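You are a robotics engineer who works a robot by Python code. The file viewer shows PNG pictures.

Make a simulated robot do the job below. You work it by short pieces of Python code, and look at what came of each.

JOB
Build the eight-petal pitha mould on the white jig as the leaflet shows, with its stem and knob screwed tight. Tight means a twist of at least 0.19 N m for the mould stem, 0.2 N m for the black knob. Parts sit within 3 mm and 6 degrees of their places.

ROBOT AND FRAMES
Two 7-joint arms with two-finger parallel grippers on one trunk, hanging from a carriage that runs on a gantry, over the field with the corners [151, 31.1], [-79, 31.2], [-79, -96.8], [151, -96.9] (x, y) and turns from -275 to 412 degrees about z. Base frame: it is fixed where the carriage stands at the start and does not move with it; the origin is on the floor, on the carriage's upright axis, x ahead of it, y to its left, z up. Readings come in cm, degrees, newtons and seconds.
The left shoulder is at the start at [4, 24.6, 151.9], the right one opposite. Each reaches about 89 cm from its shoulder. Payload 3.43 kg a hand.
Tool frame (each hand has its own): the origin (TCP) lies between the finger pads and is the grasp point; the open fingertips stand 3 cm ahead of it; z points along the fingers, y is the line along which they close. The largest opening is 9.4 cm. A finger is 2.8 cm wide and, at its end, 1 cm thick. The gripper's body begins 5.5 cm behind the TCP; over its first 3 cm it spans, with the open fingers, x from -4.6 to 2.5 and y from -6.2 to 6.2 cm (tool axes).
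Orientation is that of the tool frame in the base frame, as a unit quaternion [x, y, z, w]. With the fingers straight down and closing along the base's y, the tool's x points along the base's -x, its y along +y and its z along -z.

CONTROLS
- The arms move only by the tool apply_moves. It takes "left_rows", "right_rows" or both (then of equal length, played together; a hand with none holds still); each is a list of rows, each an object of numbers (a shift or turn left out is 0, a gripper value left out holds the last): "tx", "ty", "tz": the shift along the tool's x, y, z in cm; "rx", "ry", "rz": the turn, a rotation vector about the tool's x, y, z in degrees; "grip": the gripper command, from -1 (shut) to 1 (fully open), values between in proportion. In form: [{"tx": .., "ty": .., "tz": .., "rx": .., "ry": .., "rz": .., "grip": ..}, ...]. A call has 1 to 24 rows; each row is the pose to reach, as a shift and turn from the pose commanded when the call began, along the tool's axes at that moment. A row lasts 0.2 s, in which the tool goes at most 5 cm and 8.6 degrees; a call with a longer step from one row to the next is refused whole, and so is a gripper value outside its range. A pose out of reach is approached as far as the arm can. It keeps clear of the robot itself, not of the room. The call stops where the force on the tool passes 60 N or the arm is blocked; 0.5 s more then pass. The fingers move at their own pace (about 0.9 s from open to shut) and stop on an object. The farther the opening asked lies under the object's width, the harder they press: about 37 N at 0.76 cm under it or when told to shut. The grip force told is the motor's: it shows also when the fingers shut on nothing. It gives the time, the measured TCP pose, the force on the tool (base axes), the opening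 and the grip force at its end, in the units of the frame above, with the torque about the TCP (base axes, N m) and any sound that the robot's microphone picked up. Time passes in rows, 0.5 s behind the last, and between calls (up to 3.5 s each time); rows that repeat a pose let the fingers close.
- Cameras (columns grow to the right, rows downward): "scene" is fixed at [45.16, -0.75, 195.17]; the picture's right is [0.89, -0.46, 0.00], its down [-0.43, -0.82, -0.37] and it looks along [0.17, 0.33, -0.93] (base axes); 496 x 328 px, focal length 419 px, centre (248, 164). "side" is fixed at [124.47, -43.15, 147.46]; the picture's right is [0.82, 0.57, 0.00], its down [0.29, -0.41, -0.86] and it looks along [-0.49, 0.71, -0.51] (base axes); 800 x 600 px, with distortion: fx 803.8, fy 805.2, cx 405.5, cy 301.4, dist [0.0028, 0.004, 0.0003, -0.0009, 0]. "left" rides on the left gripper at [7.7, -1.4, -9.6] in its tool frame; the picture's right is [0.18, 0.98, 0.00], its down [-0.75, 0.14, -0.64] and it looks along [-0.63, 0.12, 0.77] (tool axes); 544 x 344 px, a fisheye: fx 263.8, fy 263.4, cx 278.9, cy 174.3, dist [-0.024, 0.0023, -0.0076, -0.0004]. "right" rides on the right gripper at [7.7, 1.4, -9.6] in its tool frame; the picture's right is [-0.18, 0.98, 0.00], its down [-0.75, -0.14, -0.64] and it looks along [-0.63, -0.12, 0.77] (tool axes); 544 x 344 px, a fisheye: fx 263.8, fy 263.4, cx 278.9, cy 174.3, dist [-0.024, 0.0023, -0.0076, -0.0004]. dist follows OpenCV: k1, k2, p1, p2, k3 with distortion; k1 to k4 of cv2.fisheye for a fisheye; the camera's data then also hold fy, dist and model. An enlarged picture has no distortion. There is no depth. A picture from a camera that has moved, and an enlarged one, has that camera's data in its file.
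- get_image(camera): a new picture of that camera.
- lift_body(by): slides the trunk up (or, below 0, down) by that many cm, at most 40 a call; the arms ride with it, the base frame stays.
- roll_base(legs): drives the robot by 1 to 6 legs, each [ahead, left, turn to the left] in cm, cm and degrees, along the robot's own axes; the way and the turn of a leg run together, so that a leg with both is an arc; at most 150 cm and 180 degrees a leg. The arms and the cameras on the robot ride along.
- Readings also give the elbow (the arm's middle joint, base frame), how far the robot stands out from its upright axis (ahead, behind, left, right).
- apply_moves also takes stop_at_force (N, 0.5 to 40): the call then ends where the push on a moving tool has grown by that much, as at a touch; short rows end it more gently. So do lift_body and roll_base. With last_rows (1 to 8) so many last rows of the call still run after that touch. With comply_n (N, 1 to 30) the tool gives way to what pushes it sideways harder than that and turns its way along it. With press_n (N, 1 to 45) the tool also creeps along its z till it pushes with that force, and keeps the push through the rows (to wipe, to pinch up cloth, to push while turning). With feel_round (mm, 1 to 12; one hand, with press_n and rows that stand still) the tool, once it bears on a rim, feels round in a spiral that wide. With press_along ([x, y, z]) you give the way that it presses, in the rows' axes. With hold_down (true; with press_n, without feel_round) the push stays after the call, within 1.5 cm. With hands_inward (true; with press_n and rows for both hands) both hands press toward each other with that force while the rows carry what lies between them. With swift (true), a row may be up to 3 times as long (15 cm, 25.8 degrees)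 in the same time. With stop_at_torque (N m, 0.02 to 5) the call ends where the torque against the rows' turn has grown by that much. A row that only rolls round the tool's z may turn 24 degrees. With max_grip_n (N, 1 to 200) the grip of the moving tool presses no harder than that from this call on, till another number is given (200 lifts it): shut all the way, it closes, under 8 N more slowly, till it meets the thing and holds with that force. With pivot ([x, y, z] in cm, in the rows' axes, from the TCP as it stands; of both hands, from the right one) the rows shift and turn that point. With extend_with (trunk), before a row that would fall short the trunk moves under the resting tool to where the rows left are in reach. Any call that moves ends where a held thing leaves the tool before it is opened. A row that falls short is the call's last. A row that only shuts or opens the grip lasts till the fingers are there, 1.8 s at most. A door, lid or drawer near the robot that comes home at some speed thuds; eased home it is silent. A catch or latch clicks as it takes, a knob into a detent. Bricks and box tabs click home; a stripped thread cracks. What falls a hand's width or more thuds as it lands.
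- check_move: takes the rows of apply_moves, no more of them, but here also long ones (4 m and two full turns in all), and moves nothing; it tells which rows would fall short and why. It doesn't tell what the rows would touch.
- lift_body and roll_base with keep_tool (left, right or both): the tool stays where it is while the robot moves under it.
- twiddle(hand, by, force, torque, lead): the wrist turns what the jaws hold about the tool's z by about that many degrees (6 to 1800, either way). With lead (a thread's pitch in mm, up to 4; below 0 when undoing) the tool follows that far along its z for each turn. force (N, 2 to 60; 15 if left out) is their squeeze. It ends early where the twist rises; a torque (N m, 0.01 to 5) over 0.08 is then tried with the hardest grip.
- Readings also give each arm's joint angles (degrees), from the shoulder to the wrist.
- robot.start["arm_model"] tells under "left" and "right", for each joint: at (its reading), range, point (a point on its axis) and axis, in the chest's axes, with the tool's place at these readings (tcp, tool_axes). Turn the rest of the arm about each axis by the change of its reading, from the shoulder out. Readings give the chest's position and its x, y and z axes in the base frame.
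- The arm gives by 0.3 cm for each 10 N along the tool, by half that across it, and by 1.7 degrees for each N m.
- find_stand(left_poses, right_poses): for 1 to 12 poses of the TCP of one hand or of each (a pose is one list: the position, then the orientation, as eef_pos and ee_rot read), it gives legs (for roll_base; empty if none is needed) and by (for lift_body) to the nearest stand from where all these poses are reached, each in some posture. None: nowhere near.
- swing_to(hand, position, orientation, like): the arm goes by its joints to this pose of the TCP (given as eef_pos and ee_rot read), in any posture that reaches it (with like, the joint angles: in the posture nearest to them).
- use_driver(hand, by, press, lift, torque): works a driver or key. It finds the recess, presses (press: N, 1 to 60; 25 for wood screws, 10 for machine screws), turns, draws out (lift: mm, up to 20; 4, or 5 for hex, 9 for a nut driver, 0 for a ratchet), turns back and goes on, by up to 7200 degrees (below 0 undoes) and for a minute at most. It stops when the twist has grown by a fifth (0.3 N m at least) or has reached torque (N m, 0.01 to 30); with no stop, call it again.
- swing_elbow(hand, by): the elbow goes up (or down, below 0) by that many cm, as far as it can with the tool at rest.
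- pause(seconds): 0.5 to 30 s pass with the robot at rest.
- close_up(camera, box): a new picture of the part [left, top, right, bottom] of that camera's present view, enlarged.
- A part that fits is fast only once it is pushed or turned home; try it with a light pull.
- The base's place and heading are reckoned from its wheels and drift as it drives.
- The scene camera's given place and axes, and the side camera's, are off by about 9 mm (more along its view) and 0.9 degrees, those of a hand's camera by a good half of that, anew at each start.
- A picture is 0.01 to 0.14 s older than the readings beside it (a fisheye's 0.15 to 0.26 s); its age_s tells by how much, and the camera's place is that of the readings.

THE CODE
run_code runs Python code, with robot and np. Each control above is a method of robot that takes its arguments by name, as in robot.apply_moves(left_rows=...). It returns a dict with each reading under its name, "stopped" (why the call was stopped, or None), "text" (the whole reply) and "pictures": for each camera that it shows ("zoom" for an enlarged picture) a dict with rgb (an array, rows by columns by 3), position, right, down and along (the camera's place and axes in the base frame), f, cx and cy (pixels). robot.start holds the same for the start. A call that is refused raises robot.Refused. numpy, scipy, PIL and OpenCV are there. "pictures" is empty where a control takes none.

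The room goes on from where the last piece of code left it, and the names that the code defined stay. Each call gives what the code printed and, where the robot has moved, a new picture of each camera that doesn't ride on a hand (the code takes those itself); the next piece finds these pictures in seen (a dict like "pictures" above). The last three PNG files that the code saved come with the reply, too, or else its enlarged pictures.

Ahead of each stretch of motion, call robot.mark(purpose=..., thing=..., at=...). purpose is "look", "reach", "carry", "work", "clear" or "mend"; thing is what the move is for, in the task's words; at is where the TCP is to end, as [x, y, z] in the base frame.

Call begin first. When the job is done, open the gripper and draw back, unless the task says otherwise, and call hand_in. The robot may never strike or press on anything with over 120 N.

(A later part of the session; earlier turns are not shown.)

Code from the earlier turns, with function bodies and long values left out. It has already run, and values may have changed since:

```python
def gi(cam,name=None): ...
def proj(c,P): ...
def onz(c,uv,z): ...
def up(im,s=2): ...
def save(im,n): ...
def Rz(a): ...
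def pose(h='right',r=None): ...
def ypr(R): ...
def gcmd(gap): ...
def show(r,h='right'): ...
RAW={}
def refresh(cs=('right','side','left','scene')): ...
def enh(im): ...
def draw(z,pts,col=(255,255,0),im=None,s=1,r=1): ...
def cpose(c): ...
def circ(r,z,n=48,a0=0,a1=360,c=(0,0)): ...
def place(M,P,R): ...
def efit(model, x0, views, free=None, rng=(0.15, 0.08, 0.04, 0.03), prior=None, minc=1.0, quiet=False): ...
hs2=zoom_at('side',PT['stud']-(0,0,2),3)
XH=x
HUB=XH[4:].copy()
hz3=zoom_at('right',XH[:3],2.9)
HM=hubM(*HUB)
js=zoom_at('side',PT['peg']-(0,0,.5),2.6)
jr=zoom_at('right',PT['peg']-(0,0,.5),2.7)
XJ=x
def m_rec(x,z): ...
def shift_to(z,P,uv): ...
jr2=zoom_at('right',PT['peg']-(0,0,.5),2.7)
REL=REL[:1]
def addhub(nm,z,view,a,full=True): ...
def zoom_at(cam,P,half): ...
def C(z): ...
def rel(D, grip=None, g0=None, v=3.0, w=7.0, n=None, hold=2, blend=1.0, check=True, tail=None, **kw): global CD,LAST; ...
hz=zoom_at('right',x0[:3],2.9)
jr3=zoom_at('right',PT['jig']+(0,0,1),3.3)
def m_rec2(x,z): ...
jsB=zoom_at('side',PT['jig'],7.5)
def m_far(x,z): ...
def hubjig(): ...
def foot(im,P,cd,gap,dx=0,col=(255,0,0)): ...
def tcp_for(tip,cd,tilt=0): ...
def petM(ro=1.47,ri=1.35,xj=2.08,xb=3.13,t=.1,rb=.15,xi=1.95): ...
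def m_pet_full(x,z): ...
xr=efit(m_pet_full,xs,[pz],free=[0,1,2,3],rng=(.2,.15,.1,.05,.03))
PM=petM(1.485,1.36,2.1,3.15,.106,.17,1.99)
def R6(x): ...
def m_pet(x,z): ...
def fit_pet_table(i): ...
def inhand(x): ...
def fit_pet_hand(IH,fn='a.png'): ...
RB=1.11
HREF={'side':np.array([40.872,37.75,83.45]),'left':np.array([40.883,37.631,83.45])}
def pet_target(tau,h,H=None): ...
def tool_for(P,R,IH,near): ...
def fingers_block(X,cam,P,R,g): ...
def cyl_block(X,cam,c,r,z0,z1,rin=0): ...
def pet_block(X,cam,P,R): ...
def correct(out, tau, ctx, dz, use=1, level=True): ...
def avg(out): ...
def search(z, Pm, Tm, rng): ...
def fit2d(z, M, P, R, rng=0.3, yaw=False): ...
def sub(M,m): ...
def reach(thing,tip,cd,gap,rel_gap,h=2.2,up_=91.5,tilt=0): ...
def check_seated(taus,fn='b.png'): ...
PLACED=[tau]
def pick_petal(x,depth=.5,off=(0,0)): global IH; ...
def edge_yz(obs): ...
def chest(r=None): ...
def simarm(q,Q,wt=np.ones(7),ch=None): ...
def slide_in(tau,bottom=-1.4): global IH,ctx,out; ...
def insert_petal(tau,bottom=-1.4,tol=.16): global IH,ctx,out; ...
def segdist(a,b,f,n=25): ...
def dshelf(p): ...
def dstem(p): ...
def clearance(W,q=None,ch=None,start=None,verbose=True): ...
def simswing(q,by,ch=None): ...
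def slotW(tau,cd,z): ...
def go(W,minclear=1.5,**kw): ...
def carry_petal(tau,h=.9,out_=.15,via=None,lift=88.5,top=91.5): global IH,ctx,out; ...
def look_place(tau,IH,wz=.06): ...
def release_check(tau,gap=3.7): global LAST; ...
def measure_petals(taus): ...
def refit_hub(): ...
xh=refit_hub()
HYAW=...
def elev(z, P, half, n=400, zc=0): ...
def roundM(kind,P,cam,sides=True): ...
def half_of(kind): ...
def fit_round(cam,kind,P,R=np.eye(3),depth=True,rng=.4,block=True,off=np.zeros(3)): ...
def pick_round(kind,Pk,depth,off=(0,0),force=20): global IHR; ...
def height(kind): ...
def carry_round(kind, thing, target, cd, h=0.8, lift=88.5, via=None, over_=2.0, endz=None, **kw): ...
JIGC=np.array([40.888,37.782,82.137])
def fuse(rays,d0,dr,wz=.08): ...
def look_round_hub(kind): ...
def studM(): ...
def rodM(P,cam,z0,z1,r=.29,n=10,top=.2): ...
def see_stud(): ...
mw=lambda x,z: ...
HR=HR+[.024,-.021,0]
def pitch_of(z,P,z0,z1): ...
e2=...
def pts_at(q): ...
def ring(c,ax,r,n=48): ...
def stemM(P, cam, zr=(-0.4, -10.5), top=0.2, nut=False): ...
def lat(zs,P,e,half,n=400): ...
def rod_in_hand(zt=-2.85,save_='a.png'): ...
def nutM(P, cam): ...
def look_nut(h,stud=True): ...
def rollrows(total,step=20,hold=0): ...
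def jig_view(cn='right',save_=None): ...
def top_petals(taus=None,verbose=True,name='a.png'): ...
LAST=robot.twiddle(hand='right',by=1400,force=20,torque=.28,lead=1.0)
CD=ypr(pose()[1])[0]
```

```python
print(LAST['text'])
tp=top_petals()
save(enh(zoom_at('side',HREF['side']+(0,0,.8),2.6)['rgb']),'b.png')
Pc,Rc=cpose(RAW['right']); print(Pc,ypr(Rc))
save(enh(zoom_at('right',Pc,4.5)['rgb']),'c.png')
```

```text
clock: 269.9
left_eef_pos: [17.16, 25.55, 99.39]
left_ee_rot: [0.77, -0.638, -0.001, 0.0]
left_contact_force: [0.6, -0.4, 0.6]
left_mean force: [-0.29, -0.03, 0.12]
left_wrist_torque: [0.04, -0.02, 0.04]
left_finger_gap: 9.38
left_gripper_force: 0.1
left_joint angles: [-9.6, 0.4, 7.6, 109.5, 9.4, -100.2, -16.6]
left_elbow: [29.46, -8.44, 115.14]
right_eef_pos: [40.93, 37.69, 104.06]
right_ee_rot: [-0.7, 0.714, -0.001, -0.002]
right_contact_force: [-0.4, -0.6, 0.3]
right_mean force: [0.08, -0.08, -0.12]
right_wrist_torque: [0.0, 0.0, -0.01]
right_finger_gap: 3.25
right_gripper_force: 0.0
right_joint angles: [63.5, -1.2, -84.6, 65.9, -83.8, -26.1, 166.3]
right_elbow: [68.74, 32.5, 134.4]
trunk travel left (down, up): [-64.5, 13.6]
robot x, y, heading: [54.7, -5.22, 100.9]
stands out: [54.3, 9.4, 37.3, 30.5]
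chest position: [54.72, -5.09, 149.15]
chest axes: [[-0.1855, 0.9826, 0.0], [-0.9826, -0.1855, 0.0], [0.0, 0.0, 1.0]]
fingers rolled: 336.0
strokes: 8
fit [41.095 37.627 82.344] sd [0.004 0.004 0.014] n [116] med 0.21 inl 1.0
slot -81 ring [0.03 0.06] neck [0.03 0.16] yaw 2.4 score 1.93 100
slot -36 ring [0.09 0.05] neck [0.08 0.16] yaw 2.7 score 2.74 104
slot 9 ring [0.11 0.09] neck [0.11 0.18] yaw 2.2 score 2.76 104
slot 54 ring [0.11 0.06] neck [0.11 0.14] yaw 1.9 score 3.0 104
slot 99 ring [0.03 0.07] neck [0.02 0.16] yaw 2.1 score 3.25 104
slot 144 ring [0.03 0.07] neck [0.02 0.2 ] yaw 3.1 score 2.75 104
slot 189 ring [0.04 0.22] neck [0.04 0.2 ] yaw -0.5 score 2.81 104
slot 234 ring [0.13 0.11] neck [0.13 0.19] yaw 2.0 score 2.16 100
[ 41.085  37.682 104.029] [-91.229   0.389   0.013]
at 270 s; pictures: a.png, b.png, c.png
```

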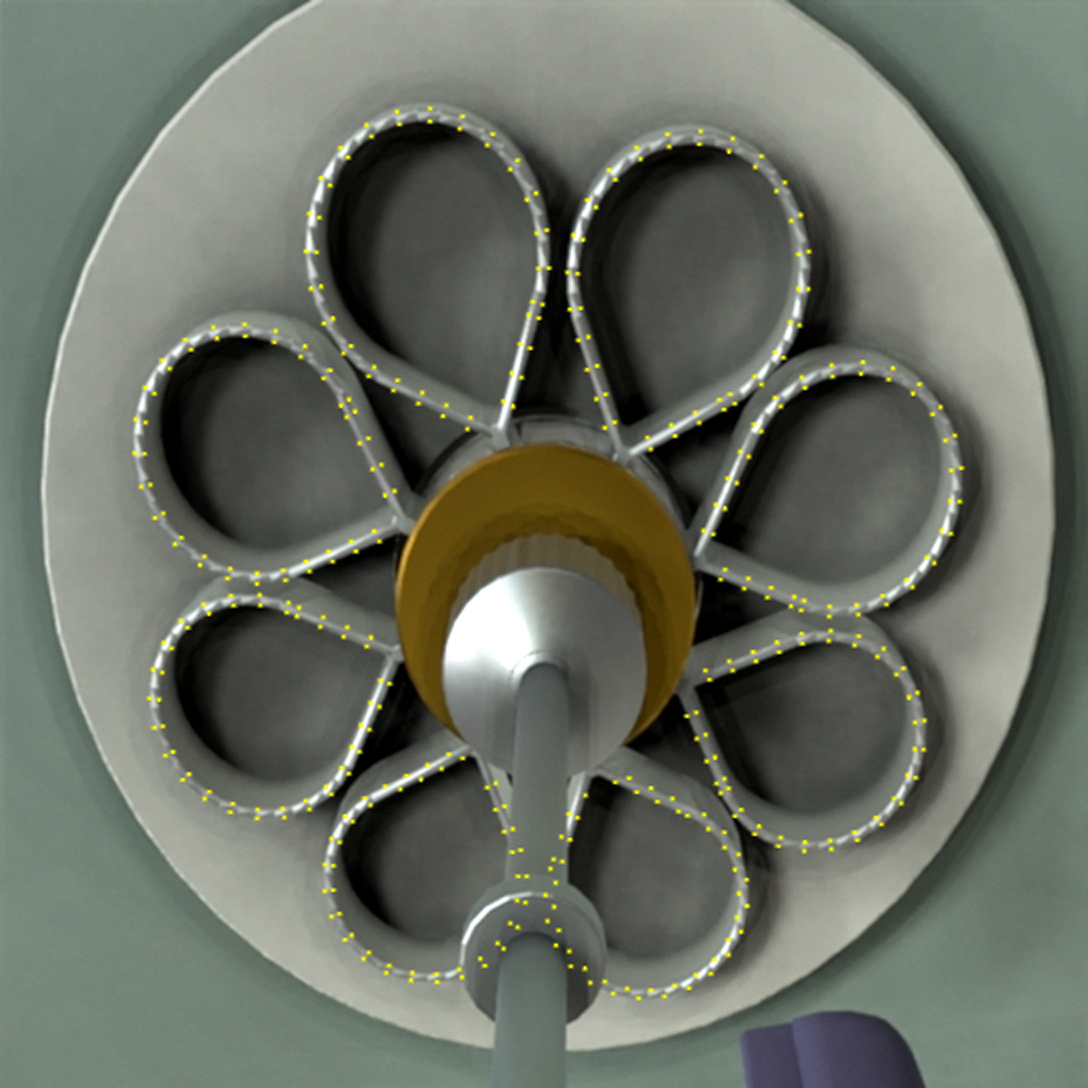

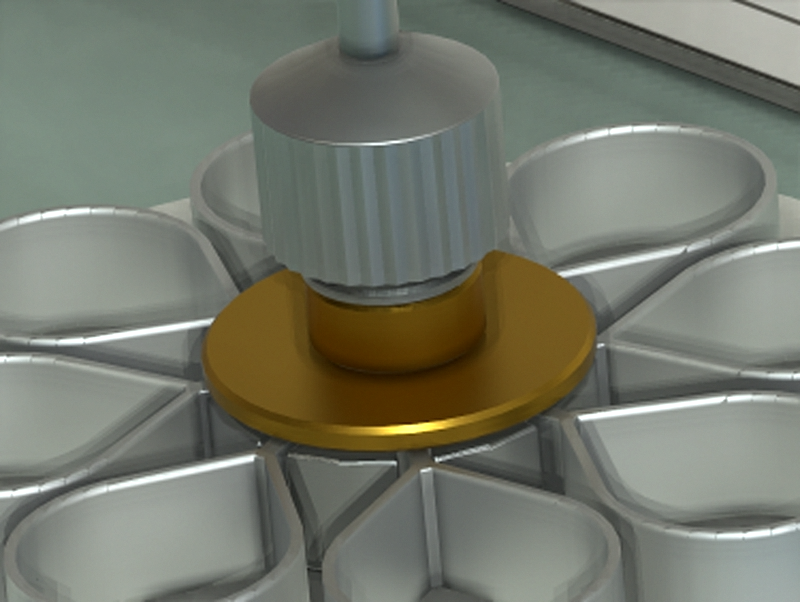

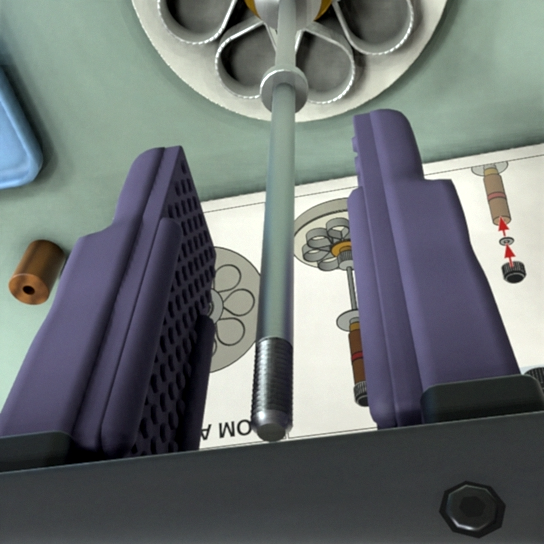

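```python
import types
names=[k for k,v in globals().items() if not k.startswith('_') and not isinstance(v,(types.ModuleType,))]
print(' '.join(k for k in names if not callable(globals()[k])))
print(' '.join(k for k in names if callable(globals()[k])))
print(HM[0].shape,HM[0].min(0),HM[0].max(0))
def desc(v,d=0):
    if isinstance(v,dict) and 'rgb' in v: return 'PIC(%s,%s)'%(v.get('cam'),v['rgb'].shape[:2])
    if isinstance(v,dict) and d<2: return {k:desc(x,d+1) for k,x in list(v.items())[:14]}
    if isinstance(v,(list,tuple)) and d<2: return [desc(x,d+1) for x in v[:6]]
    return '.'
for k in names:
    s=str(desc(globals()[k]))
    if 'PIC' in s: print(k,s[:200])
```

```text
robot seen k v r z l S0 pts a b Z h CAL OBS names cams P0 s i c PT n sc sd g T d TR TL KN p8 zt J rim Q rc PET uv AM tg stand P q e el LAST hs cor jl STAND Pr Rr Pl Rl Qr Ql rr lr ck th leg RAW PIX0 TILES OB2 VP R f1 f2 fs fp FO ALL MOVED VD DRIFT FP az tl Rm MNT hz hs2 x im col XH jz js done CD hz2 HUB hz3 hs3 HM Pc Rc jr XJ xr x0 hl xh p i1 i2 i3 REL jr2 hs_2 hl2 LEFTFIX jr3 e2_ jsB f_ d_ c_ x0_ x1_ y0_ y1_ sc_ m X Y G MAP t ok zz c5 tip pz ps a1 a2 xs xr2 PM IH HR HYAW RB HREF tau W y out ctx o PLACED d2 sc0 sd0 zs u tests q0 q1 STEM_ON_TRAY cd cur qa by st t2 cd2 via mid dep q2 q3 MP Pt Rt zc tn yy ROUND Pk JIGC IHR w zl ST z_ dH Pw zw M P0_ xw cp cR S_ dz ch e1 z1 z2 z3 up_ sw W1 W2 ims JJ cn J0 cm H axs s_ P1 P1z cs ex near LN Nb dn N0 N R0 R1 rows tp
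cu gi Rot least_squares camR proj ray onz tri up save pad fixc ob res cuf res2 F circfit fk Rz Rdown ik pose ypr path sample torows gcmd show rel refresh zoom_at C ortho enh montage tiles pick draw seg fingerpts e2 strip bundle cpose map_coordinates gaussian_filter circ line cat place efit over hubM m_hub_full now go grab m_hub sq m_jig addob addpx m_rec shift_to addhub m_rec2 m_far hubjig foot tcp_for petM m_pet_full R6 m_pet fit_pet_table inhand fit_pet_hand pet_target tool_for fingers_block cyl_block pet_block look_place correct avg search fit2d sub reach check_seated pick_petal carry_petal insert_petal edge_yz chest simarm slide_in segdist dshelf dstem clearance simswing slotW release_check measure_petals refit_hub elev roundM half_of fit_round pick_round height carry_round look_round_hub fuse studM rodM see_stud mw pitch_of f pts_at ring stemM lat find_peaks rod_in_hand nutM look_nut rollrows jig_view top_petals
(238, 3) [-1.98 -1.98  0.  ] [1.98  1.98  2.435]
seen {'scene': 'PIC(None,(328, 496))', 'side': 'PIC(None,(600, 800))'}
z PIC(right,(544, 544))
l PIC(None,(344, 544))
Z {'hub_side': 'PIC(side,(602, 800))', 'jig_side': 'PIC(None,(602, 800))', 'jig_left': 'PIC(None,(544, 544))', 's1': 'PIC(side,(602, 800))', 's2': 'PIC(side,(602, 800))', 's3': 'PIC(side,(602, 800))', '
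OBS [['.', '.', 'PIC(side,(602, 800))', '.', '.'], ['.', '.', 'PIC(side,(602, 800))', '.', '.'], ['.', '.', 'PIC(side,(602, 800))', '.', '.'], ['.', '.', 'PIC(side,(602, 800))', '.', '.'], ['.', '.', 'PIC
sd PIC(None,(600, 800))
KN [['.', 'PIC(None,(602, 800))', '.', '.', '.'], ['.', 'PIC(None,(602, 800))', '.', '.', '.'], ['.', 'PIC(None,(602, 800))', '.', '.', '.']]
p8 PIC(None,(602, 800))
zt PIC(side,(602, 800))
hs PIC(side,(602, 800))
jl PIC(left,(544, 544))
RAW {'right': 'PIC(None,(344, 544))', 'side': 'PIC(None,(600, 800))', 'left': 'PIC(None,(344, 544))', 'scene': 'PIC(None,(328, 496))'}
f1 PIC(right,(544, 544))
f2 PIC(right,(544, 544))
fs PIC(side,(602, 800))
hz PIC(right,(544, 544))
hs2 PIC(side,(602, 800))
jz PIC(side,(602, 800))
js PIC(side,(602, 800))
hz2 PIC(right,(544, 544))
hz3 PIC(right,(544, 544))
hs3 PIC(side,(602, 800))
jr PIC(right,(544, 544))
hl PIC(left,(544, 544))
jr2 PIC(right,(544, 544))
hs_2 PIC(side,(602, 800))
hl2 PIC(left,(544, 544))
jr3 PIC(right,(544, 544))
jsB PIC(side,(602, 800))
pz PIC(right,(544, 544))
ps PIC(side,(602, 800))
sc0 PIC(None,(328, 496))
sd0 PIC(None,(600, 800))
zs PIC(side,(602, 800))
zl PIC(left,(544, 544))
z_ PIC(left,(544, 544))
zw PIC(right,(544, 544))
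z1 PIC(side,(602, 800))
z2 PIC(left,(544, 544))
z3 PIC(right,(544, 544))
cs PIC(side,(602, 800))
at 270 s; pictures: none, as the robot has not moved
```

```python
print('XH',XH,'XJ',XJ,'xr',xr,'xh',xh,'HUB',HUB,'REL',REL)
save(np.hstack([enh(jr['rgb']),enh(jr2['rgb']),enh(jr3['rgb'])]),'a.png')
save(np.hstack([enh(js['rgb']),enh(jsB['rgb'])]),'b.png')
save(np.hstack([enh(hz['rgb']),enh(hs2['rgb'])[29:573],enh(hz3['rgb'])]),'c.png')
```

```text
XH [86.452 26.914 81.858 35.675  1.429  2.008  0.162  0.113  0.755  2.435  0.199] XJ [40.817 37.648 82.113 54.863  2.133  0.347  0.404] xr [ 88.317  39.204  81.774 -74.839   1.485   1.361   2.073   3.167   0.108   0.179   1.997] xh [-0.016  0.099 -0.002 54.214 -0.103  0.117] HUB [1.45  2.008 0.162 0.113 0.755 2.435 0.199] REL [('peg', 'jig', array([0.  , 0.  , 0.45]), array([0.01, 0.01, 0.2 ])), ('hubEs', 'hubE', array([0.   , 0.   , 2.435]), array([0.01, 0.01, 0.01])), ('hubEa', 'hubE', array([2., 0., 0.]), array([0.01, 0.01, 0.01])), ('hubEb', 'hubE', array([-2.,  0.,  0.]), array([0.01, 0.01, 0.01])), ('hubEc', 'hubE', array([0., 2., 0.]), array([0.01, 0.01, 0.01])), ('hubEd', 'hubE', array([ 0., -2.,  0.]), array([0.01, 0.01, 0.01])), ('hubGs', 'hubG', array([0.   , 0.   , 2.435]), array([0.01, 0.01, 0.01])), ('hubGa', 'hubG', array([2., 0., 0.]), array([0.01, 0.01, 0.01])), ('hubGb', 'hubG', array([-2.,  0.,  0.]), array([0.01, 0.01, 0.01])), ('hubGc', 'hubG', array([0., 2., 0.]), array([0.01, 0.01, 0.01])), ('hubGd', 'hubG', array([ 0., -2.,  0.]), array([0.01, 0.01, 0.01]))]
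at 270 s; pictures: a.png, b.png, c.png
```

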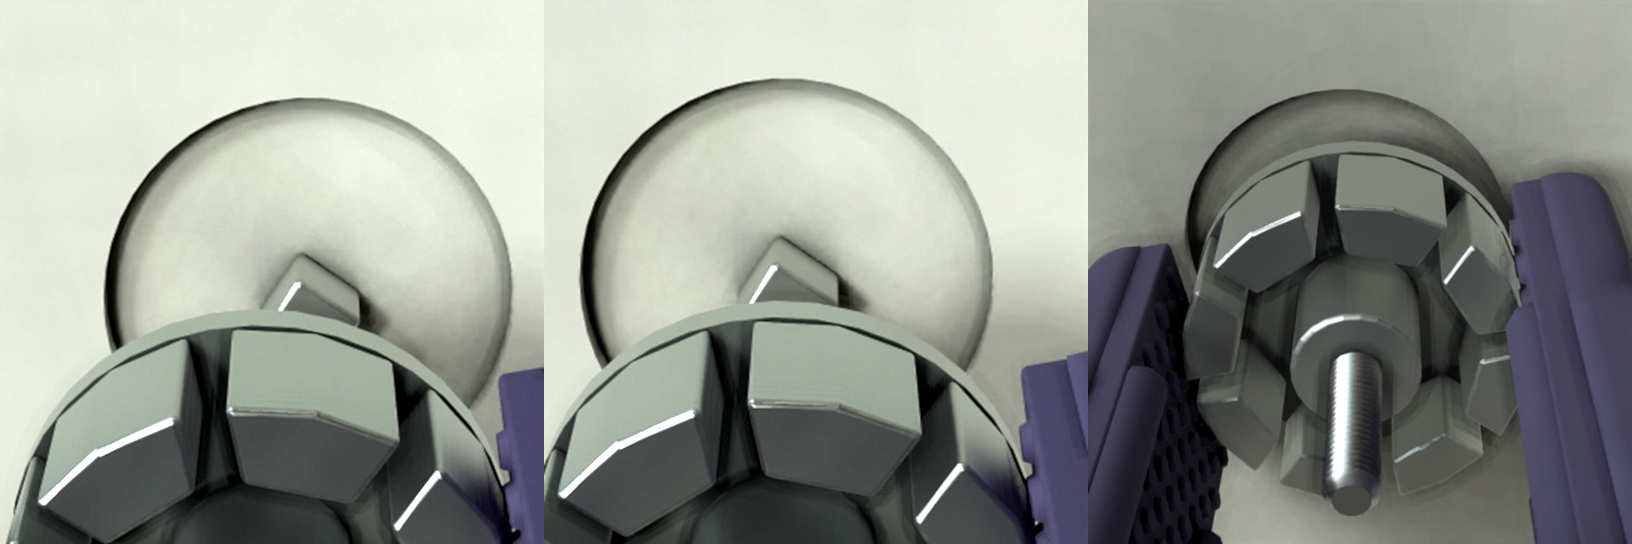

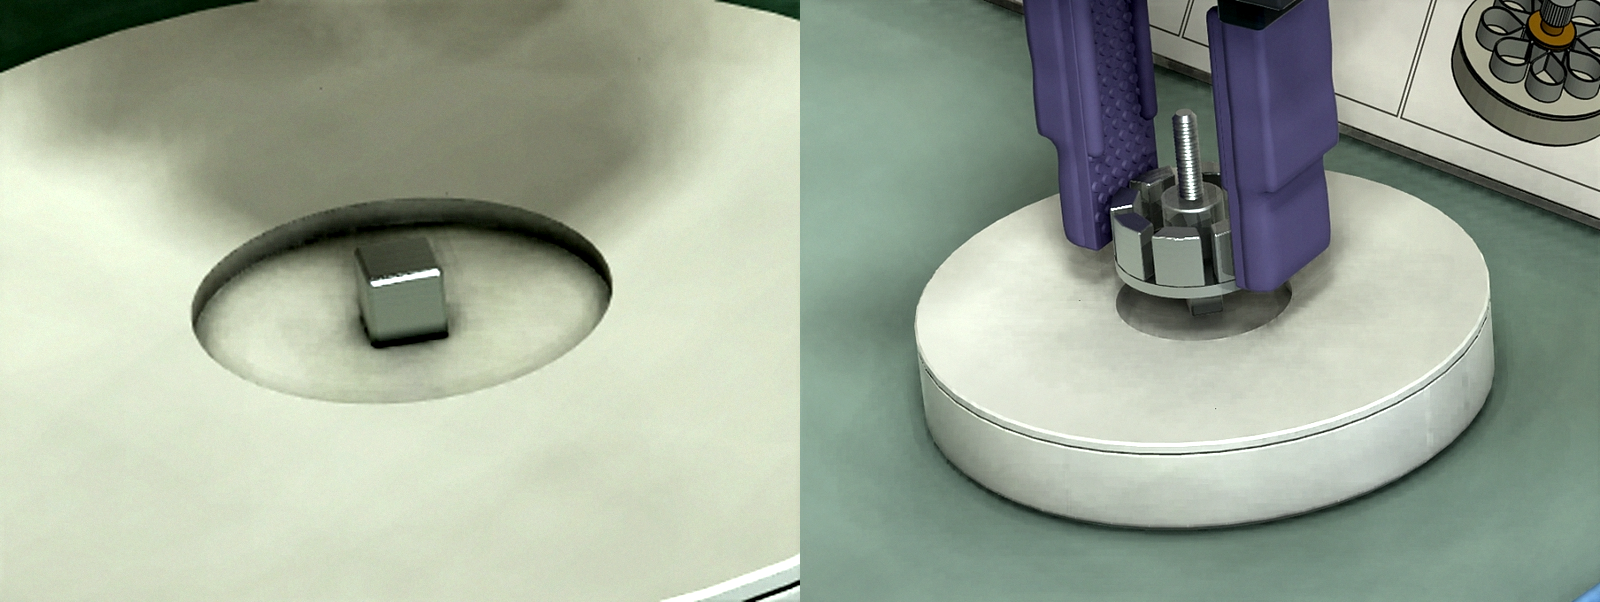

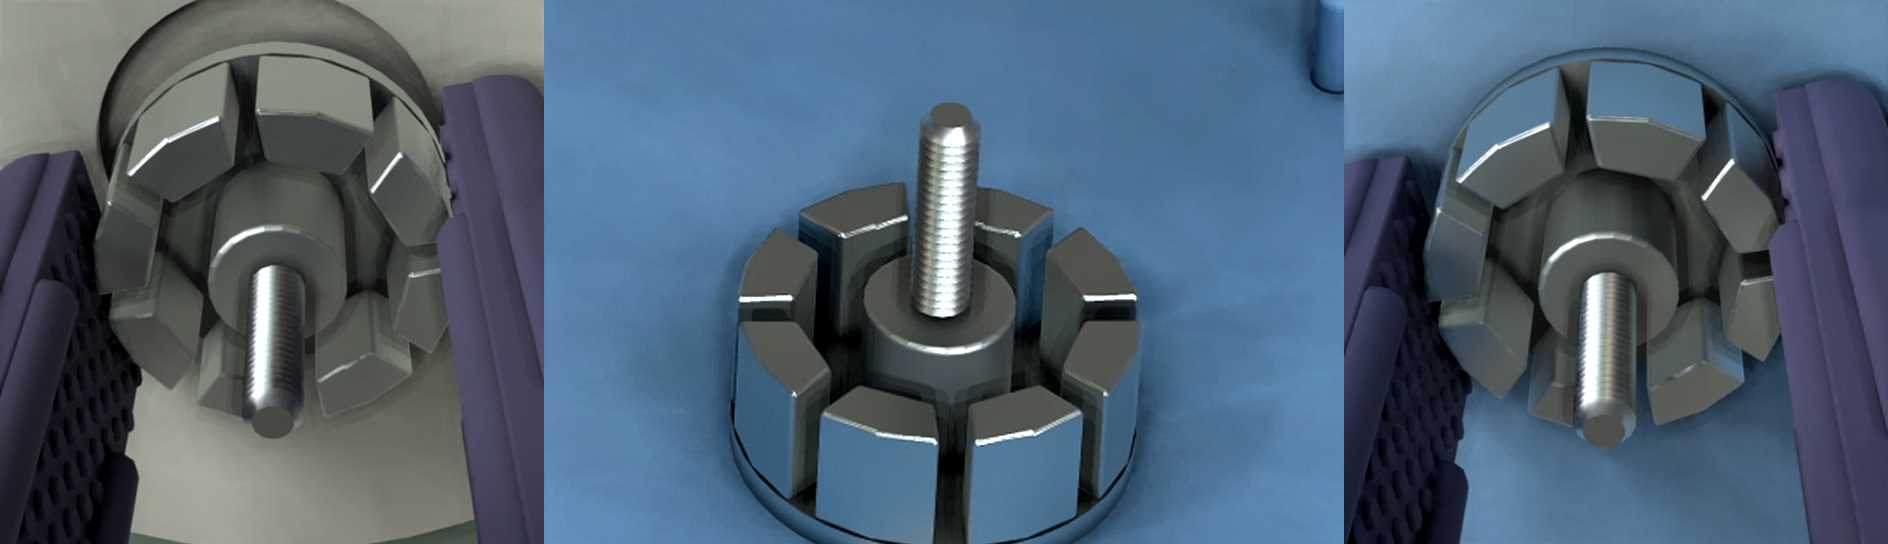

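```python
def extra(r): return [l for l in r['text'].split('\n') if not l.startswith(('clock','left_','right_','trunk','robot x','stands','chest'))]
def wind_back(by,gap=1.7,step=23.5,shut=True,**kw):
    global LAST,CD
    rows=[dict(r_,grip=gcmd(gap)) for r_ in rollrows(-by,step,0)]
    if LAST['right_finger_gap']<gap-.3: rows=[{'grip':gcmd(gap)}]+rows
    if shut: rows+=[rows[-1],dict(rows[-1],grip=-1.)]
    t=robot.check_move(right_rows=rows)['text']
    if 'short' in t: print('CHECK',t); return False
    LAST=robot.apply_moves(right_rows=rows,**kw); show(LAST); print(extra(LAST),LAST['right_elbow']); CD=ypr(pose()[1])[0]; return True
def stroke(by,step=22,hold=1,**kw):
    global LAST,CD
    rows=rollrows(by,step,hold); t=robot.check_move(right_rows=rows)['text']
    if 'short' in t: print('CHECK',t); return False
    LAST=robot.apply_moves(right_rows=rows,**kw); show(LAST); print(extra(LAST),LAST['right_elbow']); CD=ypr(pose()[1])[0]; return True
robot.mark(purpose='work',thing='mould stem',at=[41.05,37.7,103.9])
if wind_back(310,max_grip_n=200):
    if stroke(300,press_n=4,stop_at_torque=.26):
        dn=look_nut(-.89)
        tp=top_petals(name='b.png')
```

```text
t 274.3 P [ 40.94  37.69 104.05] ypr [-140.99   -0.15   -0.07] F [-0.3, -0.5, -0.1] T [-0.02, -0.01, 0.0] gap 0.53 gf 36.8 q [89.8, -8.6, -126.9, 76.3, -53.9, 7.9, -120.9] stopped: None
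["right joints allow a turn about the tool's z of: [310.0, -60.0]"] [64.34, 34.57, 147.04]
t 278.0 P [ 40.97  37.73 103.97] ypr [-81.4    0.09   0.07] F [-0.8, -0.3, 2.8] T [0.03, 0.03, 0.02] gap 0.53 gf 36.8 q [62.3, -1.3, -82.4, 65.4, -85.0, -28.3, 155.8] stopped: None
["right joints allow a turn about the tool's z of: [10.0, -360.0]"] [68.96, 32.08, 133.47]
side nut-stud [-0.016 -0.014 -0.887] lateral -0.021 e [ 0.7   0.72 -0.  ] score 1.56 stud edges [(np.float64(-0.39), np.float64(0.45)), (np.float64(-0.39), np.float64(0.35)), (np.float64(-0.39), np.float64(0.44))]
left nut-stud [ 0.033 -0.004 -0.864] lateral 0.026 e [ 0.69 -0.72  0.  ] score 1.77 stud edges [(np.float64(-0.47), np.float64(0.27)), (np.float64(-0.24), np.float64(0.26)), (np.float64(-0.24), np.float64(0.26))]
fused [ 0.014 -0.03  -0.856]
fit [41.076 37.707 82.188] sd [0.004 0.005 0.014] n [111] med 0.24 inl 1.0
slot -81 ring [0.05 0.32] neck [0.05 0.29] yaw -0.8 score 1.57 99
slot -36 ring [0.1  0.31] neck [0.1  0.22] yaw -2.0 score 2.36 104
slot 9 ring [0.13 0.34] neck [0.11 0.03] yaw -7.5 score 2.37 104
slot 54 ring [0.12 0.32] neck [0.11 0.08] yaw -5.9 score 2.57 104
slot 99 ring [0.03 0.33] neck [0.02 0.11] yaw -5.4 score 2.9 104
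slot 144 ring [0.04 0.33] neck [0.02 0.04] yaw -7.2 score 2.24 104
slot 189 ring [0.05 0.34] neck [0.04 0.11] yaw -5.6 score 1.84 104
slot 234 ring [0.14 0.37] neck [0.14 0.19] yaw -4.4 score 2.63 103
at 278 s; pictures: scene, side, a.png, b.png
```

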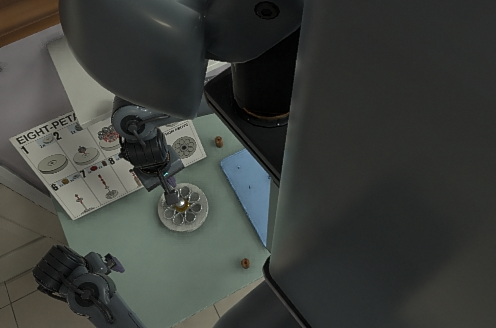

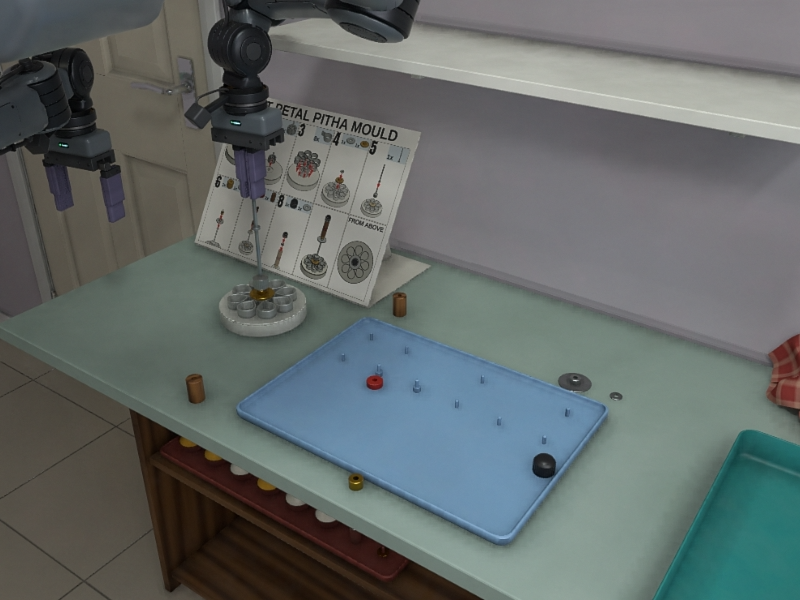

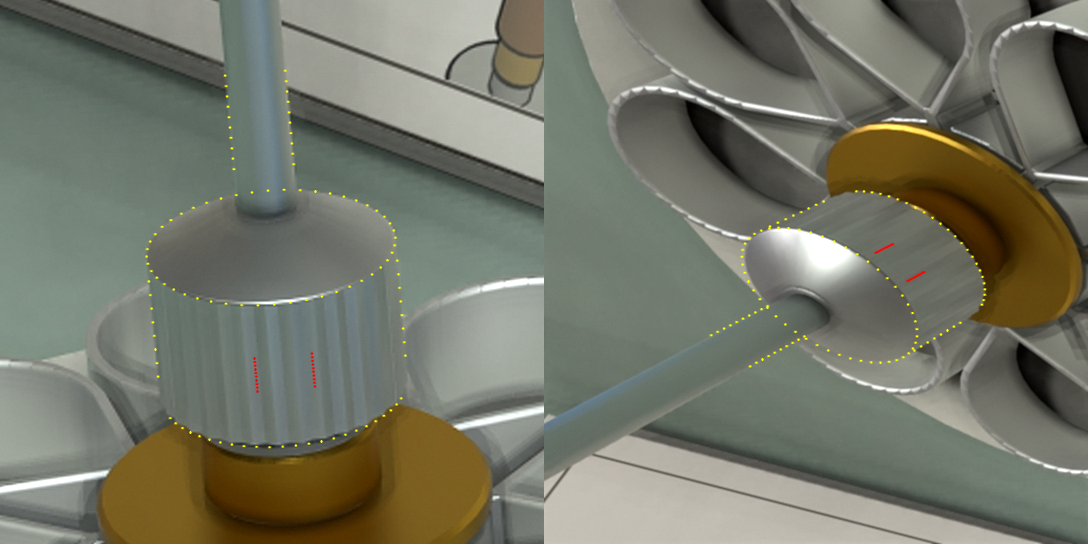

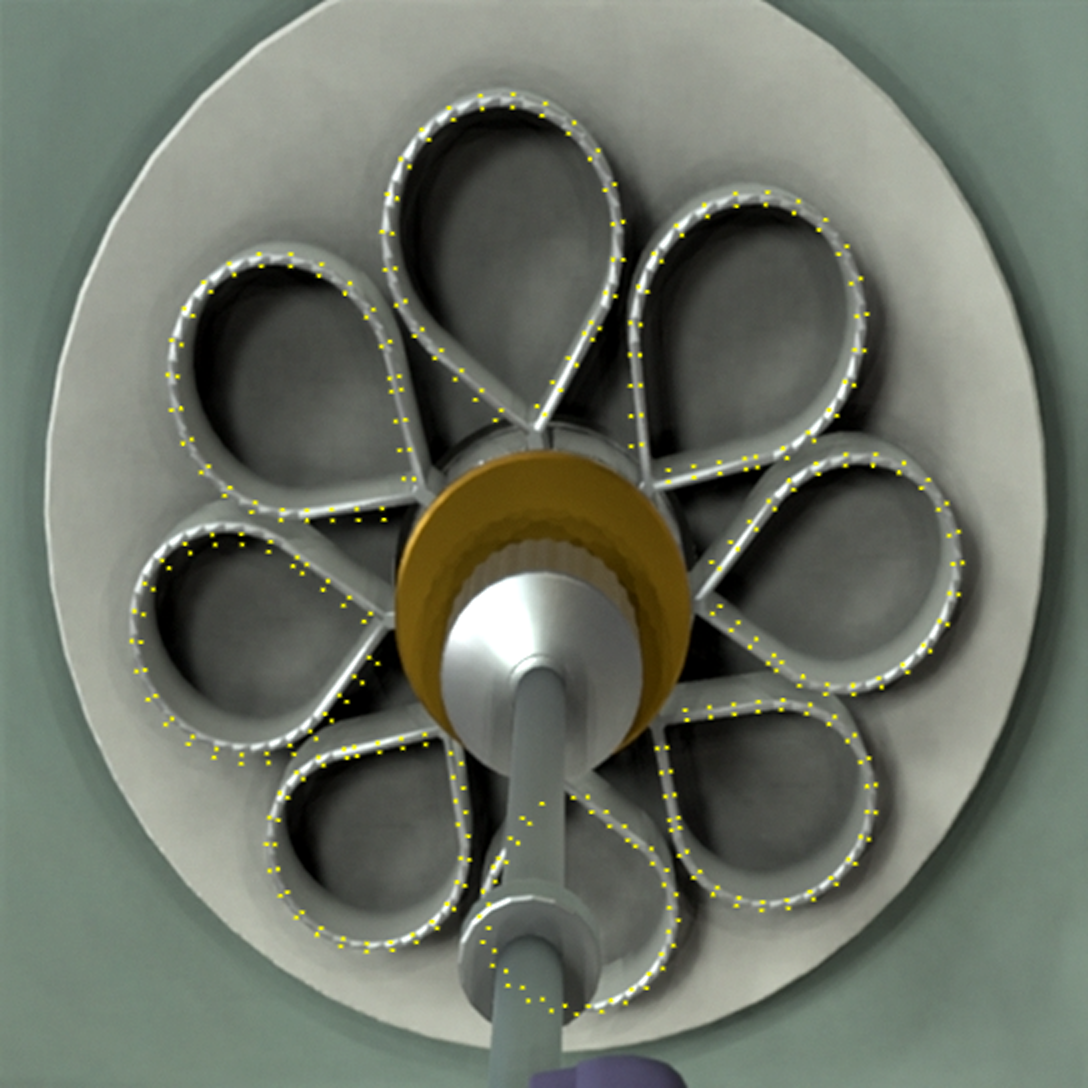

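```python
if wind_back(320):
    if stroke(322,hold=2,press_n=4,stop_at_torque=.26):
        dn=look_nut(-.95)
        m=measure_petals(PLACED)
```

```text
t 282.9 P [ 41.03  37.69 103.93] ypr [-121.02   -0.06   -0.1 ] F [0.8, -0.5, 0.1] T [-0.02, -0.07, -0.01] gap 0.55 gf 37.4 q [90.1, -9.0, -128.0, 76.3, -52.8, 8.3, -140.2] stopped: None
["right joints allow a turn about the tool's z of: [330.0, -40.0]"] [64.02, 34.37, 147.23]
t 287.1 P [ 41.12  37.67 103.8 ] ypr [-83.27  -0.02  -0.32] F [0.1, 0.5, 3.3] T [-0.05, 0.01, 0.0] gap 0.55 gf 37.3 q [61.5, -1.1, -81.7, 65.4, -84.9, -29.3, 156.9] stopped: None
["right joints allow a turn about the tool's z of: [10.0, -360.0]"] [68.95, 32.07, 133.33]
side nut-stud [-0.005 -0.029 -0.981] lateral -0.024 e [ 0.7   0.72 -0.  ] score 1.72 stud edges [(np.float64(-0.3), np.float64(0.45)), (np.float64(-0.29), np.float64(0.45)), (np.float64(-0.29), np.float64(0.44))]
left nut-stud [ 0.031 -0.035 -0.951] lateral 0.047 e [ 0.69 -0.72  0.  ] score 1.69 stud edges [(np.float64(-0.3), np.float64(0.2)), (np.float64(-0.29), np.float64(0.43)), (np.float64(-0.39), np.float64(0.32))]
fused [ 0.024 -0.048 -0.953]
slot -81 ring off (inward, lateral) [0.09 0.13] yaw 1.2 score 1.5
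slot 9 ring off (inward, lateral) [0.16 0.03] yaw 1.1 score 1.64
slot 99 ring off (inward, lateral) [-0.06  0.04] yaw 1.4 score 1.81
slot 189 ring off (inward, lateral) [-0.01  0.29] yaw -0.9 score 2.06
slot -36 ring off (inward, lateral) [0.08 0.04] yaw 0.7 score 0.43
slot 54 ring off (inward, lateral) [ 0.08 -0.02] yaw 4.4 score 1.86
slot 234 ring off (inward, lateral) [0.14 0.1 ] yaw 0.9 score 1.83
slot 144 ring off (inward, lateral) [0.05 0.09] yaw -0.1 score 1.27
at 287 s; pictures: scene, side, a.png, b.png
```

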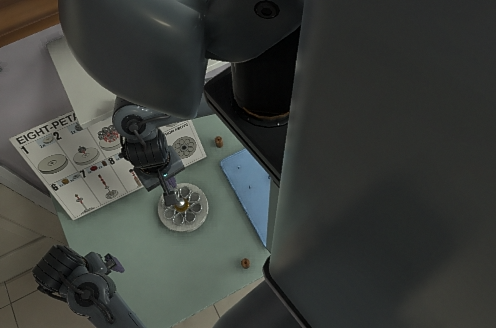

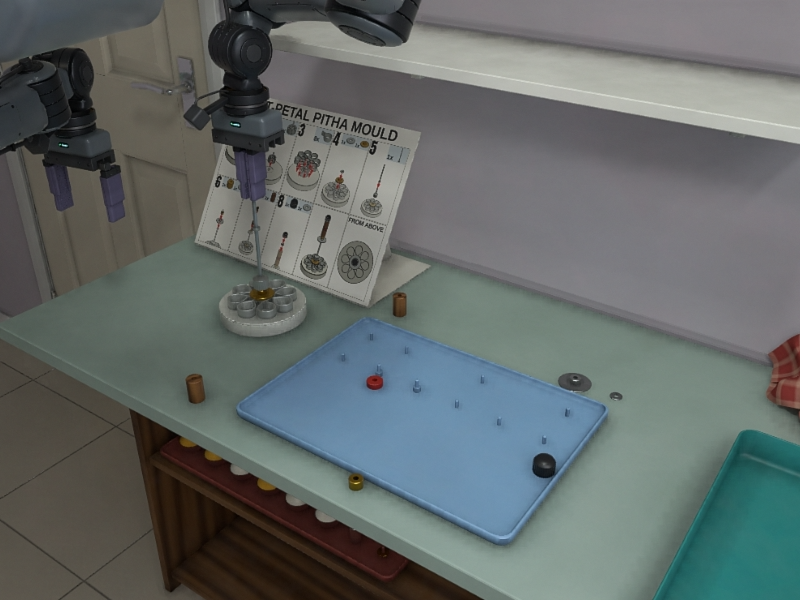

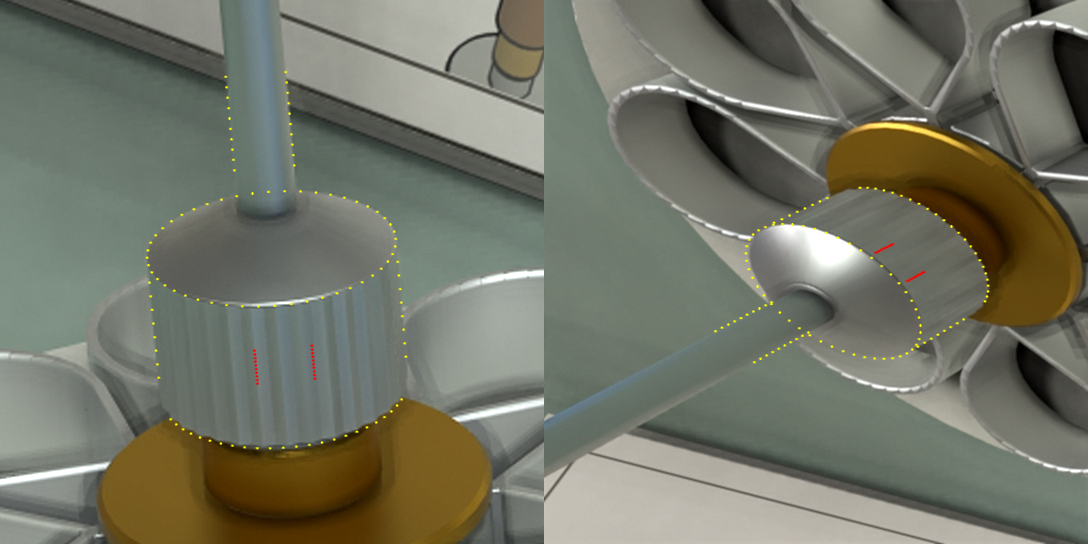

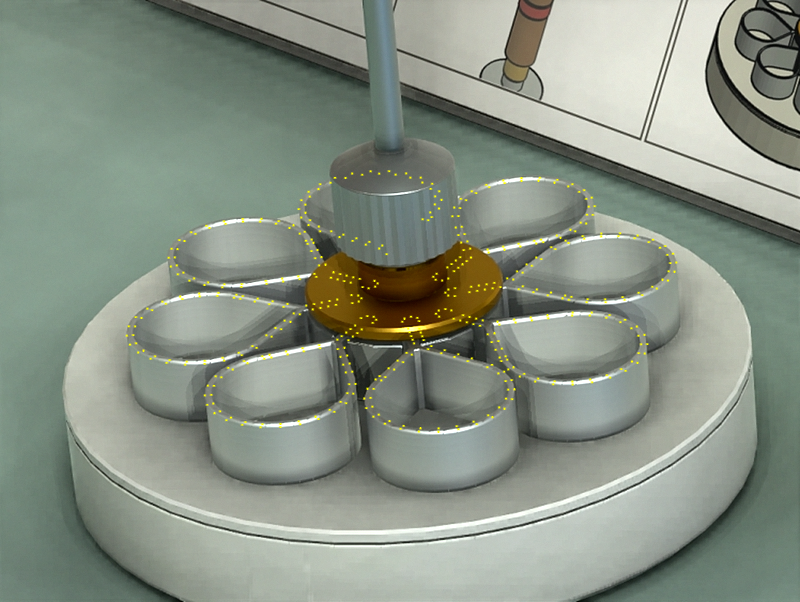

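```python
if wind_back(245):
    if stroke(245,step=12.3,hold=2,press_n=4,stop_at_torque=.26):
        dn=look_nut(-.99)
        m=measure_petals(PLACED)
```

```text
t 291.4 P [ 41.    37.56 103.8 ] ypr [-197.83   -0.11   -0.02] F [-0.1, -0.7, -0.5] T [-0.05, 0.0, 0.01] gap 0.55 gf 36.7 q [89.2, -9.1, -127.8, 75.3, -53.2, 8.2, -63.9] stopped: None
["right joints allow a turn about the tool's z of: [260.0, -120.0]"] [64.15, 34.3, 146.81]
t 296.4 P [ 41.02  37.77 103.57] ypr [-83.35  -0.17  -0.15] F [-0.6, -0.6, 3.7] T [-0.06, -0.01, 0.05] gap 0.55 gf 37.4 q [60.4, -1.3, -80.6, 64.7, -85.0, -30.8, 156.1] stopped: None
["right joints allow a turn about the tool's z of: [10.0, -360.0]"] [68.57, 31.8, 133.35]
side nut-stud [ 0.003 -0.035 -1.04 ] lateral -0.023 e [ 0.7   0.72 -0.  ] score 1.65 stud edges [(np.float64(-0.25), np.float64(0.49)), (np.float64(-0.25), np.float64(0.49)), (np.float64(-0.24), np.float64(0.49))]
left nut-stud [ 0.031 -0.044 -0.999] lateral 0.054 e [ 0.69 -0.72  0.  ] score 1.84 stud edges [(np.float64(-0.24), np.float64(0.4)), (np.float64(-0.23), np.float64(0.41)), (np.float64(-0.24), np.float64(0.5))]
fused [ 0.032 -0.051 -1.011]
slot -81 ring off (inward, lateral) [0.09 0.13] yaw 1.1 score 1.52
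slot 9 ring off (inward, lateral) [0.16 0.03] yaw 1.5 score 1.63
slot 99 ring off (inward, lateral) [-0.06  0.04] yaw 1.5 score 1.83
slot 189 ring off (inward, lateral) [-0.01  0.29] yaw -0.9 score 2.04
slot -36 ring off (inward, lateral) [0.07 0.05] yaw -0.9 score 0.46
slot 54 ring off (inward, lateral) [ 0.08 -0.01] yaw 4.7 score 1.85
slot 234 ring off (inward, lateral) [0.14 0.2 ] yaw -0.9 score 1.82
slot 144 ring off (inward, lateral) [0.05 0.09] yaw -0.3 score 1.23
at 296 s; pictures: scene, side, a.png, b.png
```

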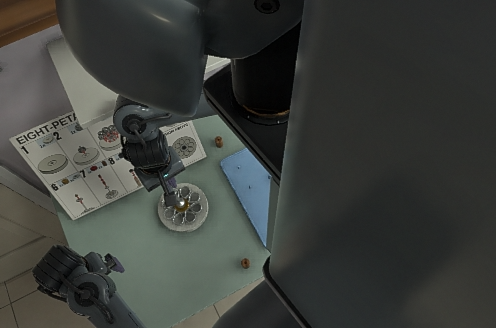

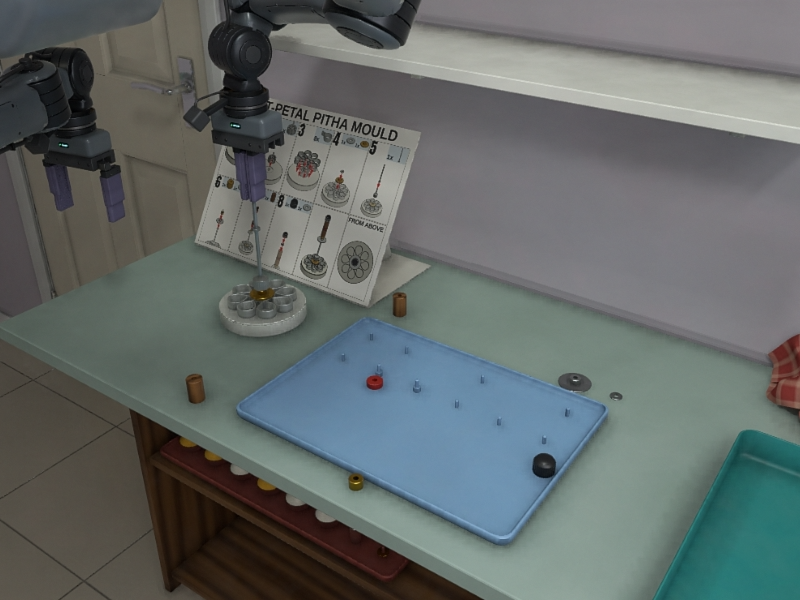

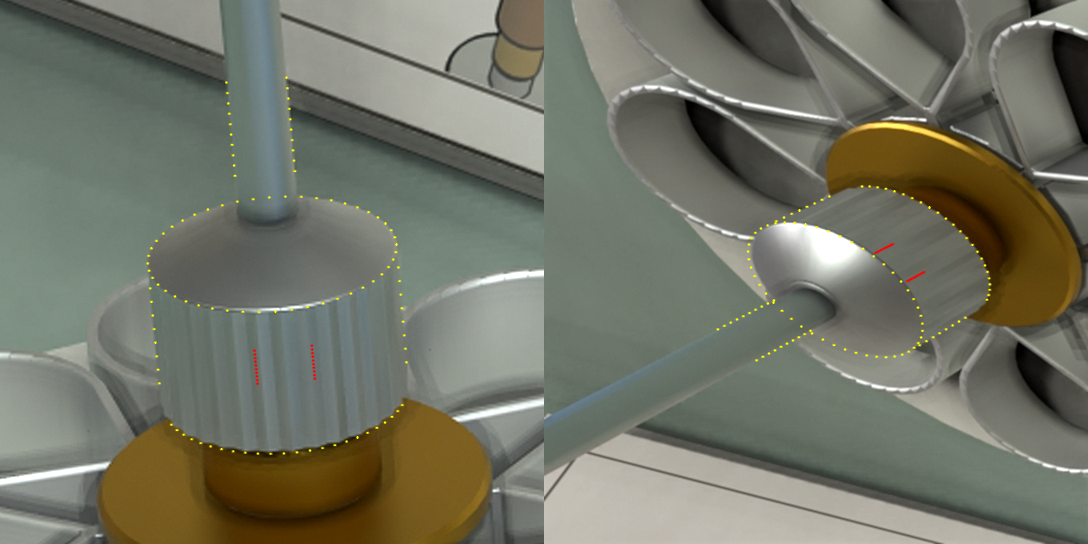

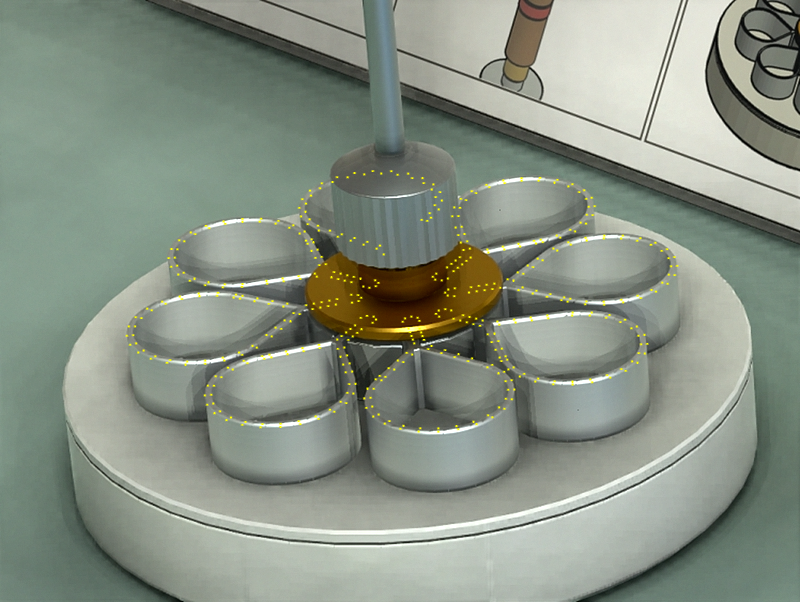

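```python
if wind_back(180):
    if stroke(180,step=9.,hold=2,press_n=4,stop_at_torque=.26):
        dn=look_nut(-1.03)
        m=measure_petals(PLACED)
```

```text
t 300.2 P [ 41.1   37.66 103.5 ] ypr [-262.78   -0.08    0.09] F [-1.5, 0.0, 0.2] T [-0.01, 0.07, 0.0] gap 0.55 gf 37.0 q [84.7, -6.6, -121.0, 73.5, -59.3, 3.3, -4.0] stopped: None
["right joints allow a turn about the tool's z of: [190.0, -190.0]"] [65.51, 34.75, 144.51]
t 305.2 P [ 41.01  37.8  103.34] ypr [-83.11   0.     0.  ] F [0.0, -0.5, 5.9] T [-0.07, -0.03, 0.07] gap 0.57 gf 36.8 q [62.6, -1.3, -84.6, 65.0, -82.9, -27.1, 156.9] stopped: None
["right joints allow a turn about the tool's z of: [10.0, -360.0]"] [68.7, 32.23, 133.92]
side nut-stud [-0.01  -0.025 -1.05 ] lateral -0.025 e [ 0.7   0.72 -0.  ] score 1.62 stud edges [(np.float64(-0.45), np.float64(0.39)), (np.float64(-0.21), np.float64(0.39)), (np.float64(-0.45), np.float64(0.4))]
left nut-stud [ 0.046 -0.036 -1.02 ] lateral 0.058 e [ 0.69 -0.72  0.  ] score 1.8 stud edges [(np.float64(-0.3), np.float64(0.3)), (np.float64(-0.34), np.float64(0.29)), (np.float64(-0.32), np.float64(0.42))]
fused [ 0.031 -0.056 -1.013]
slot -81 ring off (inward, lateral) [0.09 0.13] yaw 2.7 score 1.49
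slot 9 ring off (inward, lateral) [0.16 0.03] yaw 1.7 score 1.63
slot 99 ring off (inward, lateral) [-0.05  0.05] yaw 1.4 score 1.82
slot 189 ring off (inward, lateral) [-0.01  0.29] yaw -0.5 score 2.02
slot -36 ring off (inward, lateral) [0.07 0.06] yaw -3.6 score 0.45
slot 54 ring off (inward, lateral) [ 0.09 -0.01] yaw 3.7 score 1.84
slot 234 ring off (inward, lateral) [0.14 0.1 ] yaw 0.9 score 1.83
slot 144 ring off (inward, lateral) [0.05 0.1 ] yaw -0.1 score 1.21
at 305 s; pictures: scene, side, a.png, b.png
```

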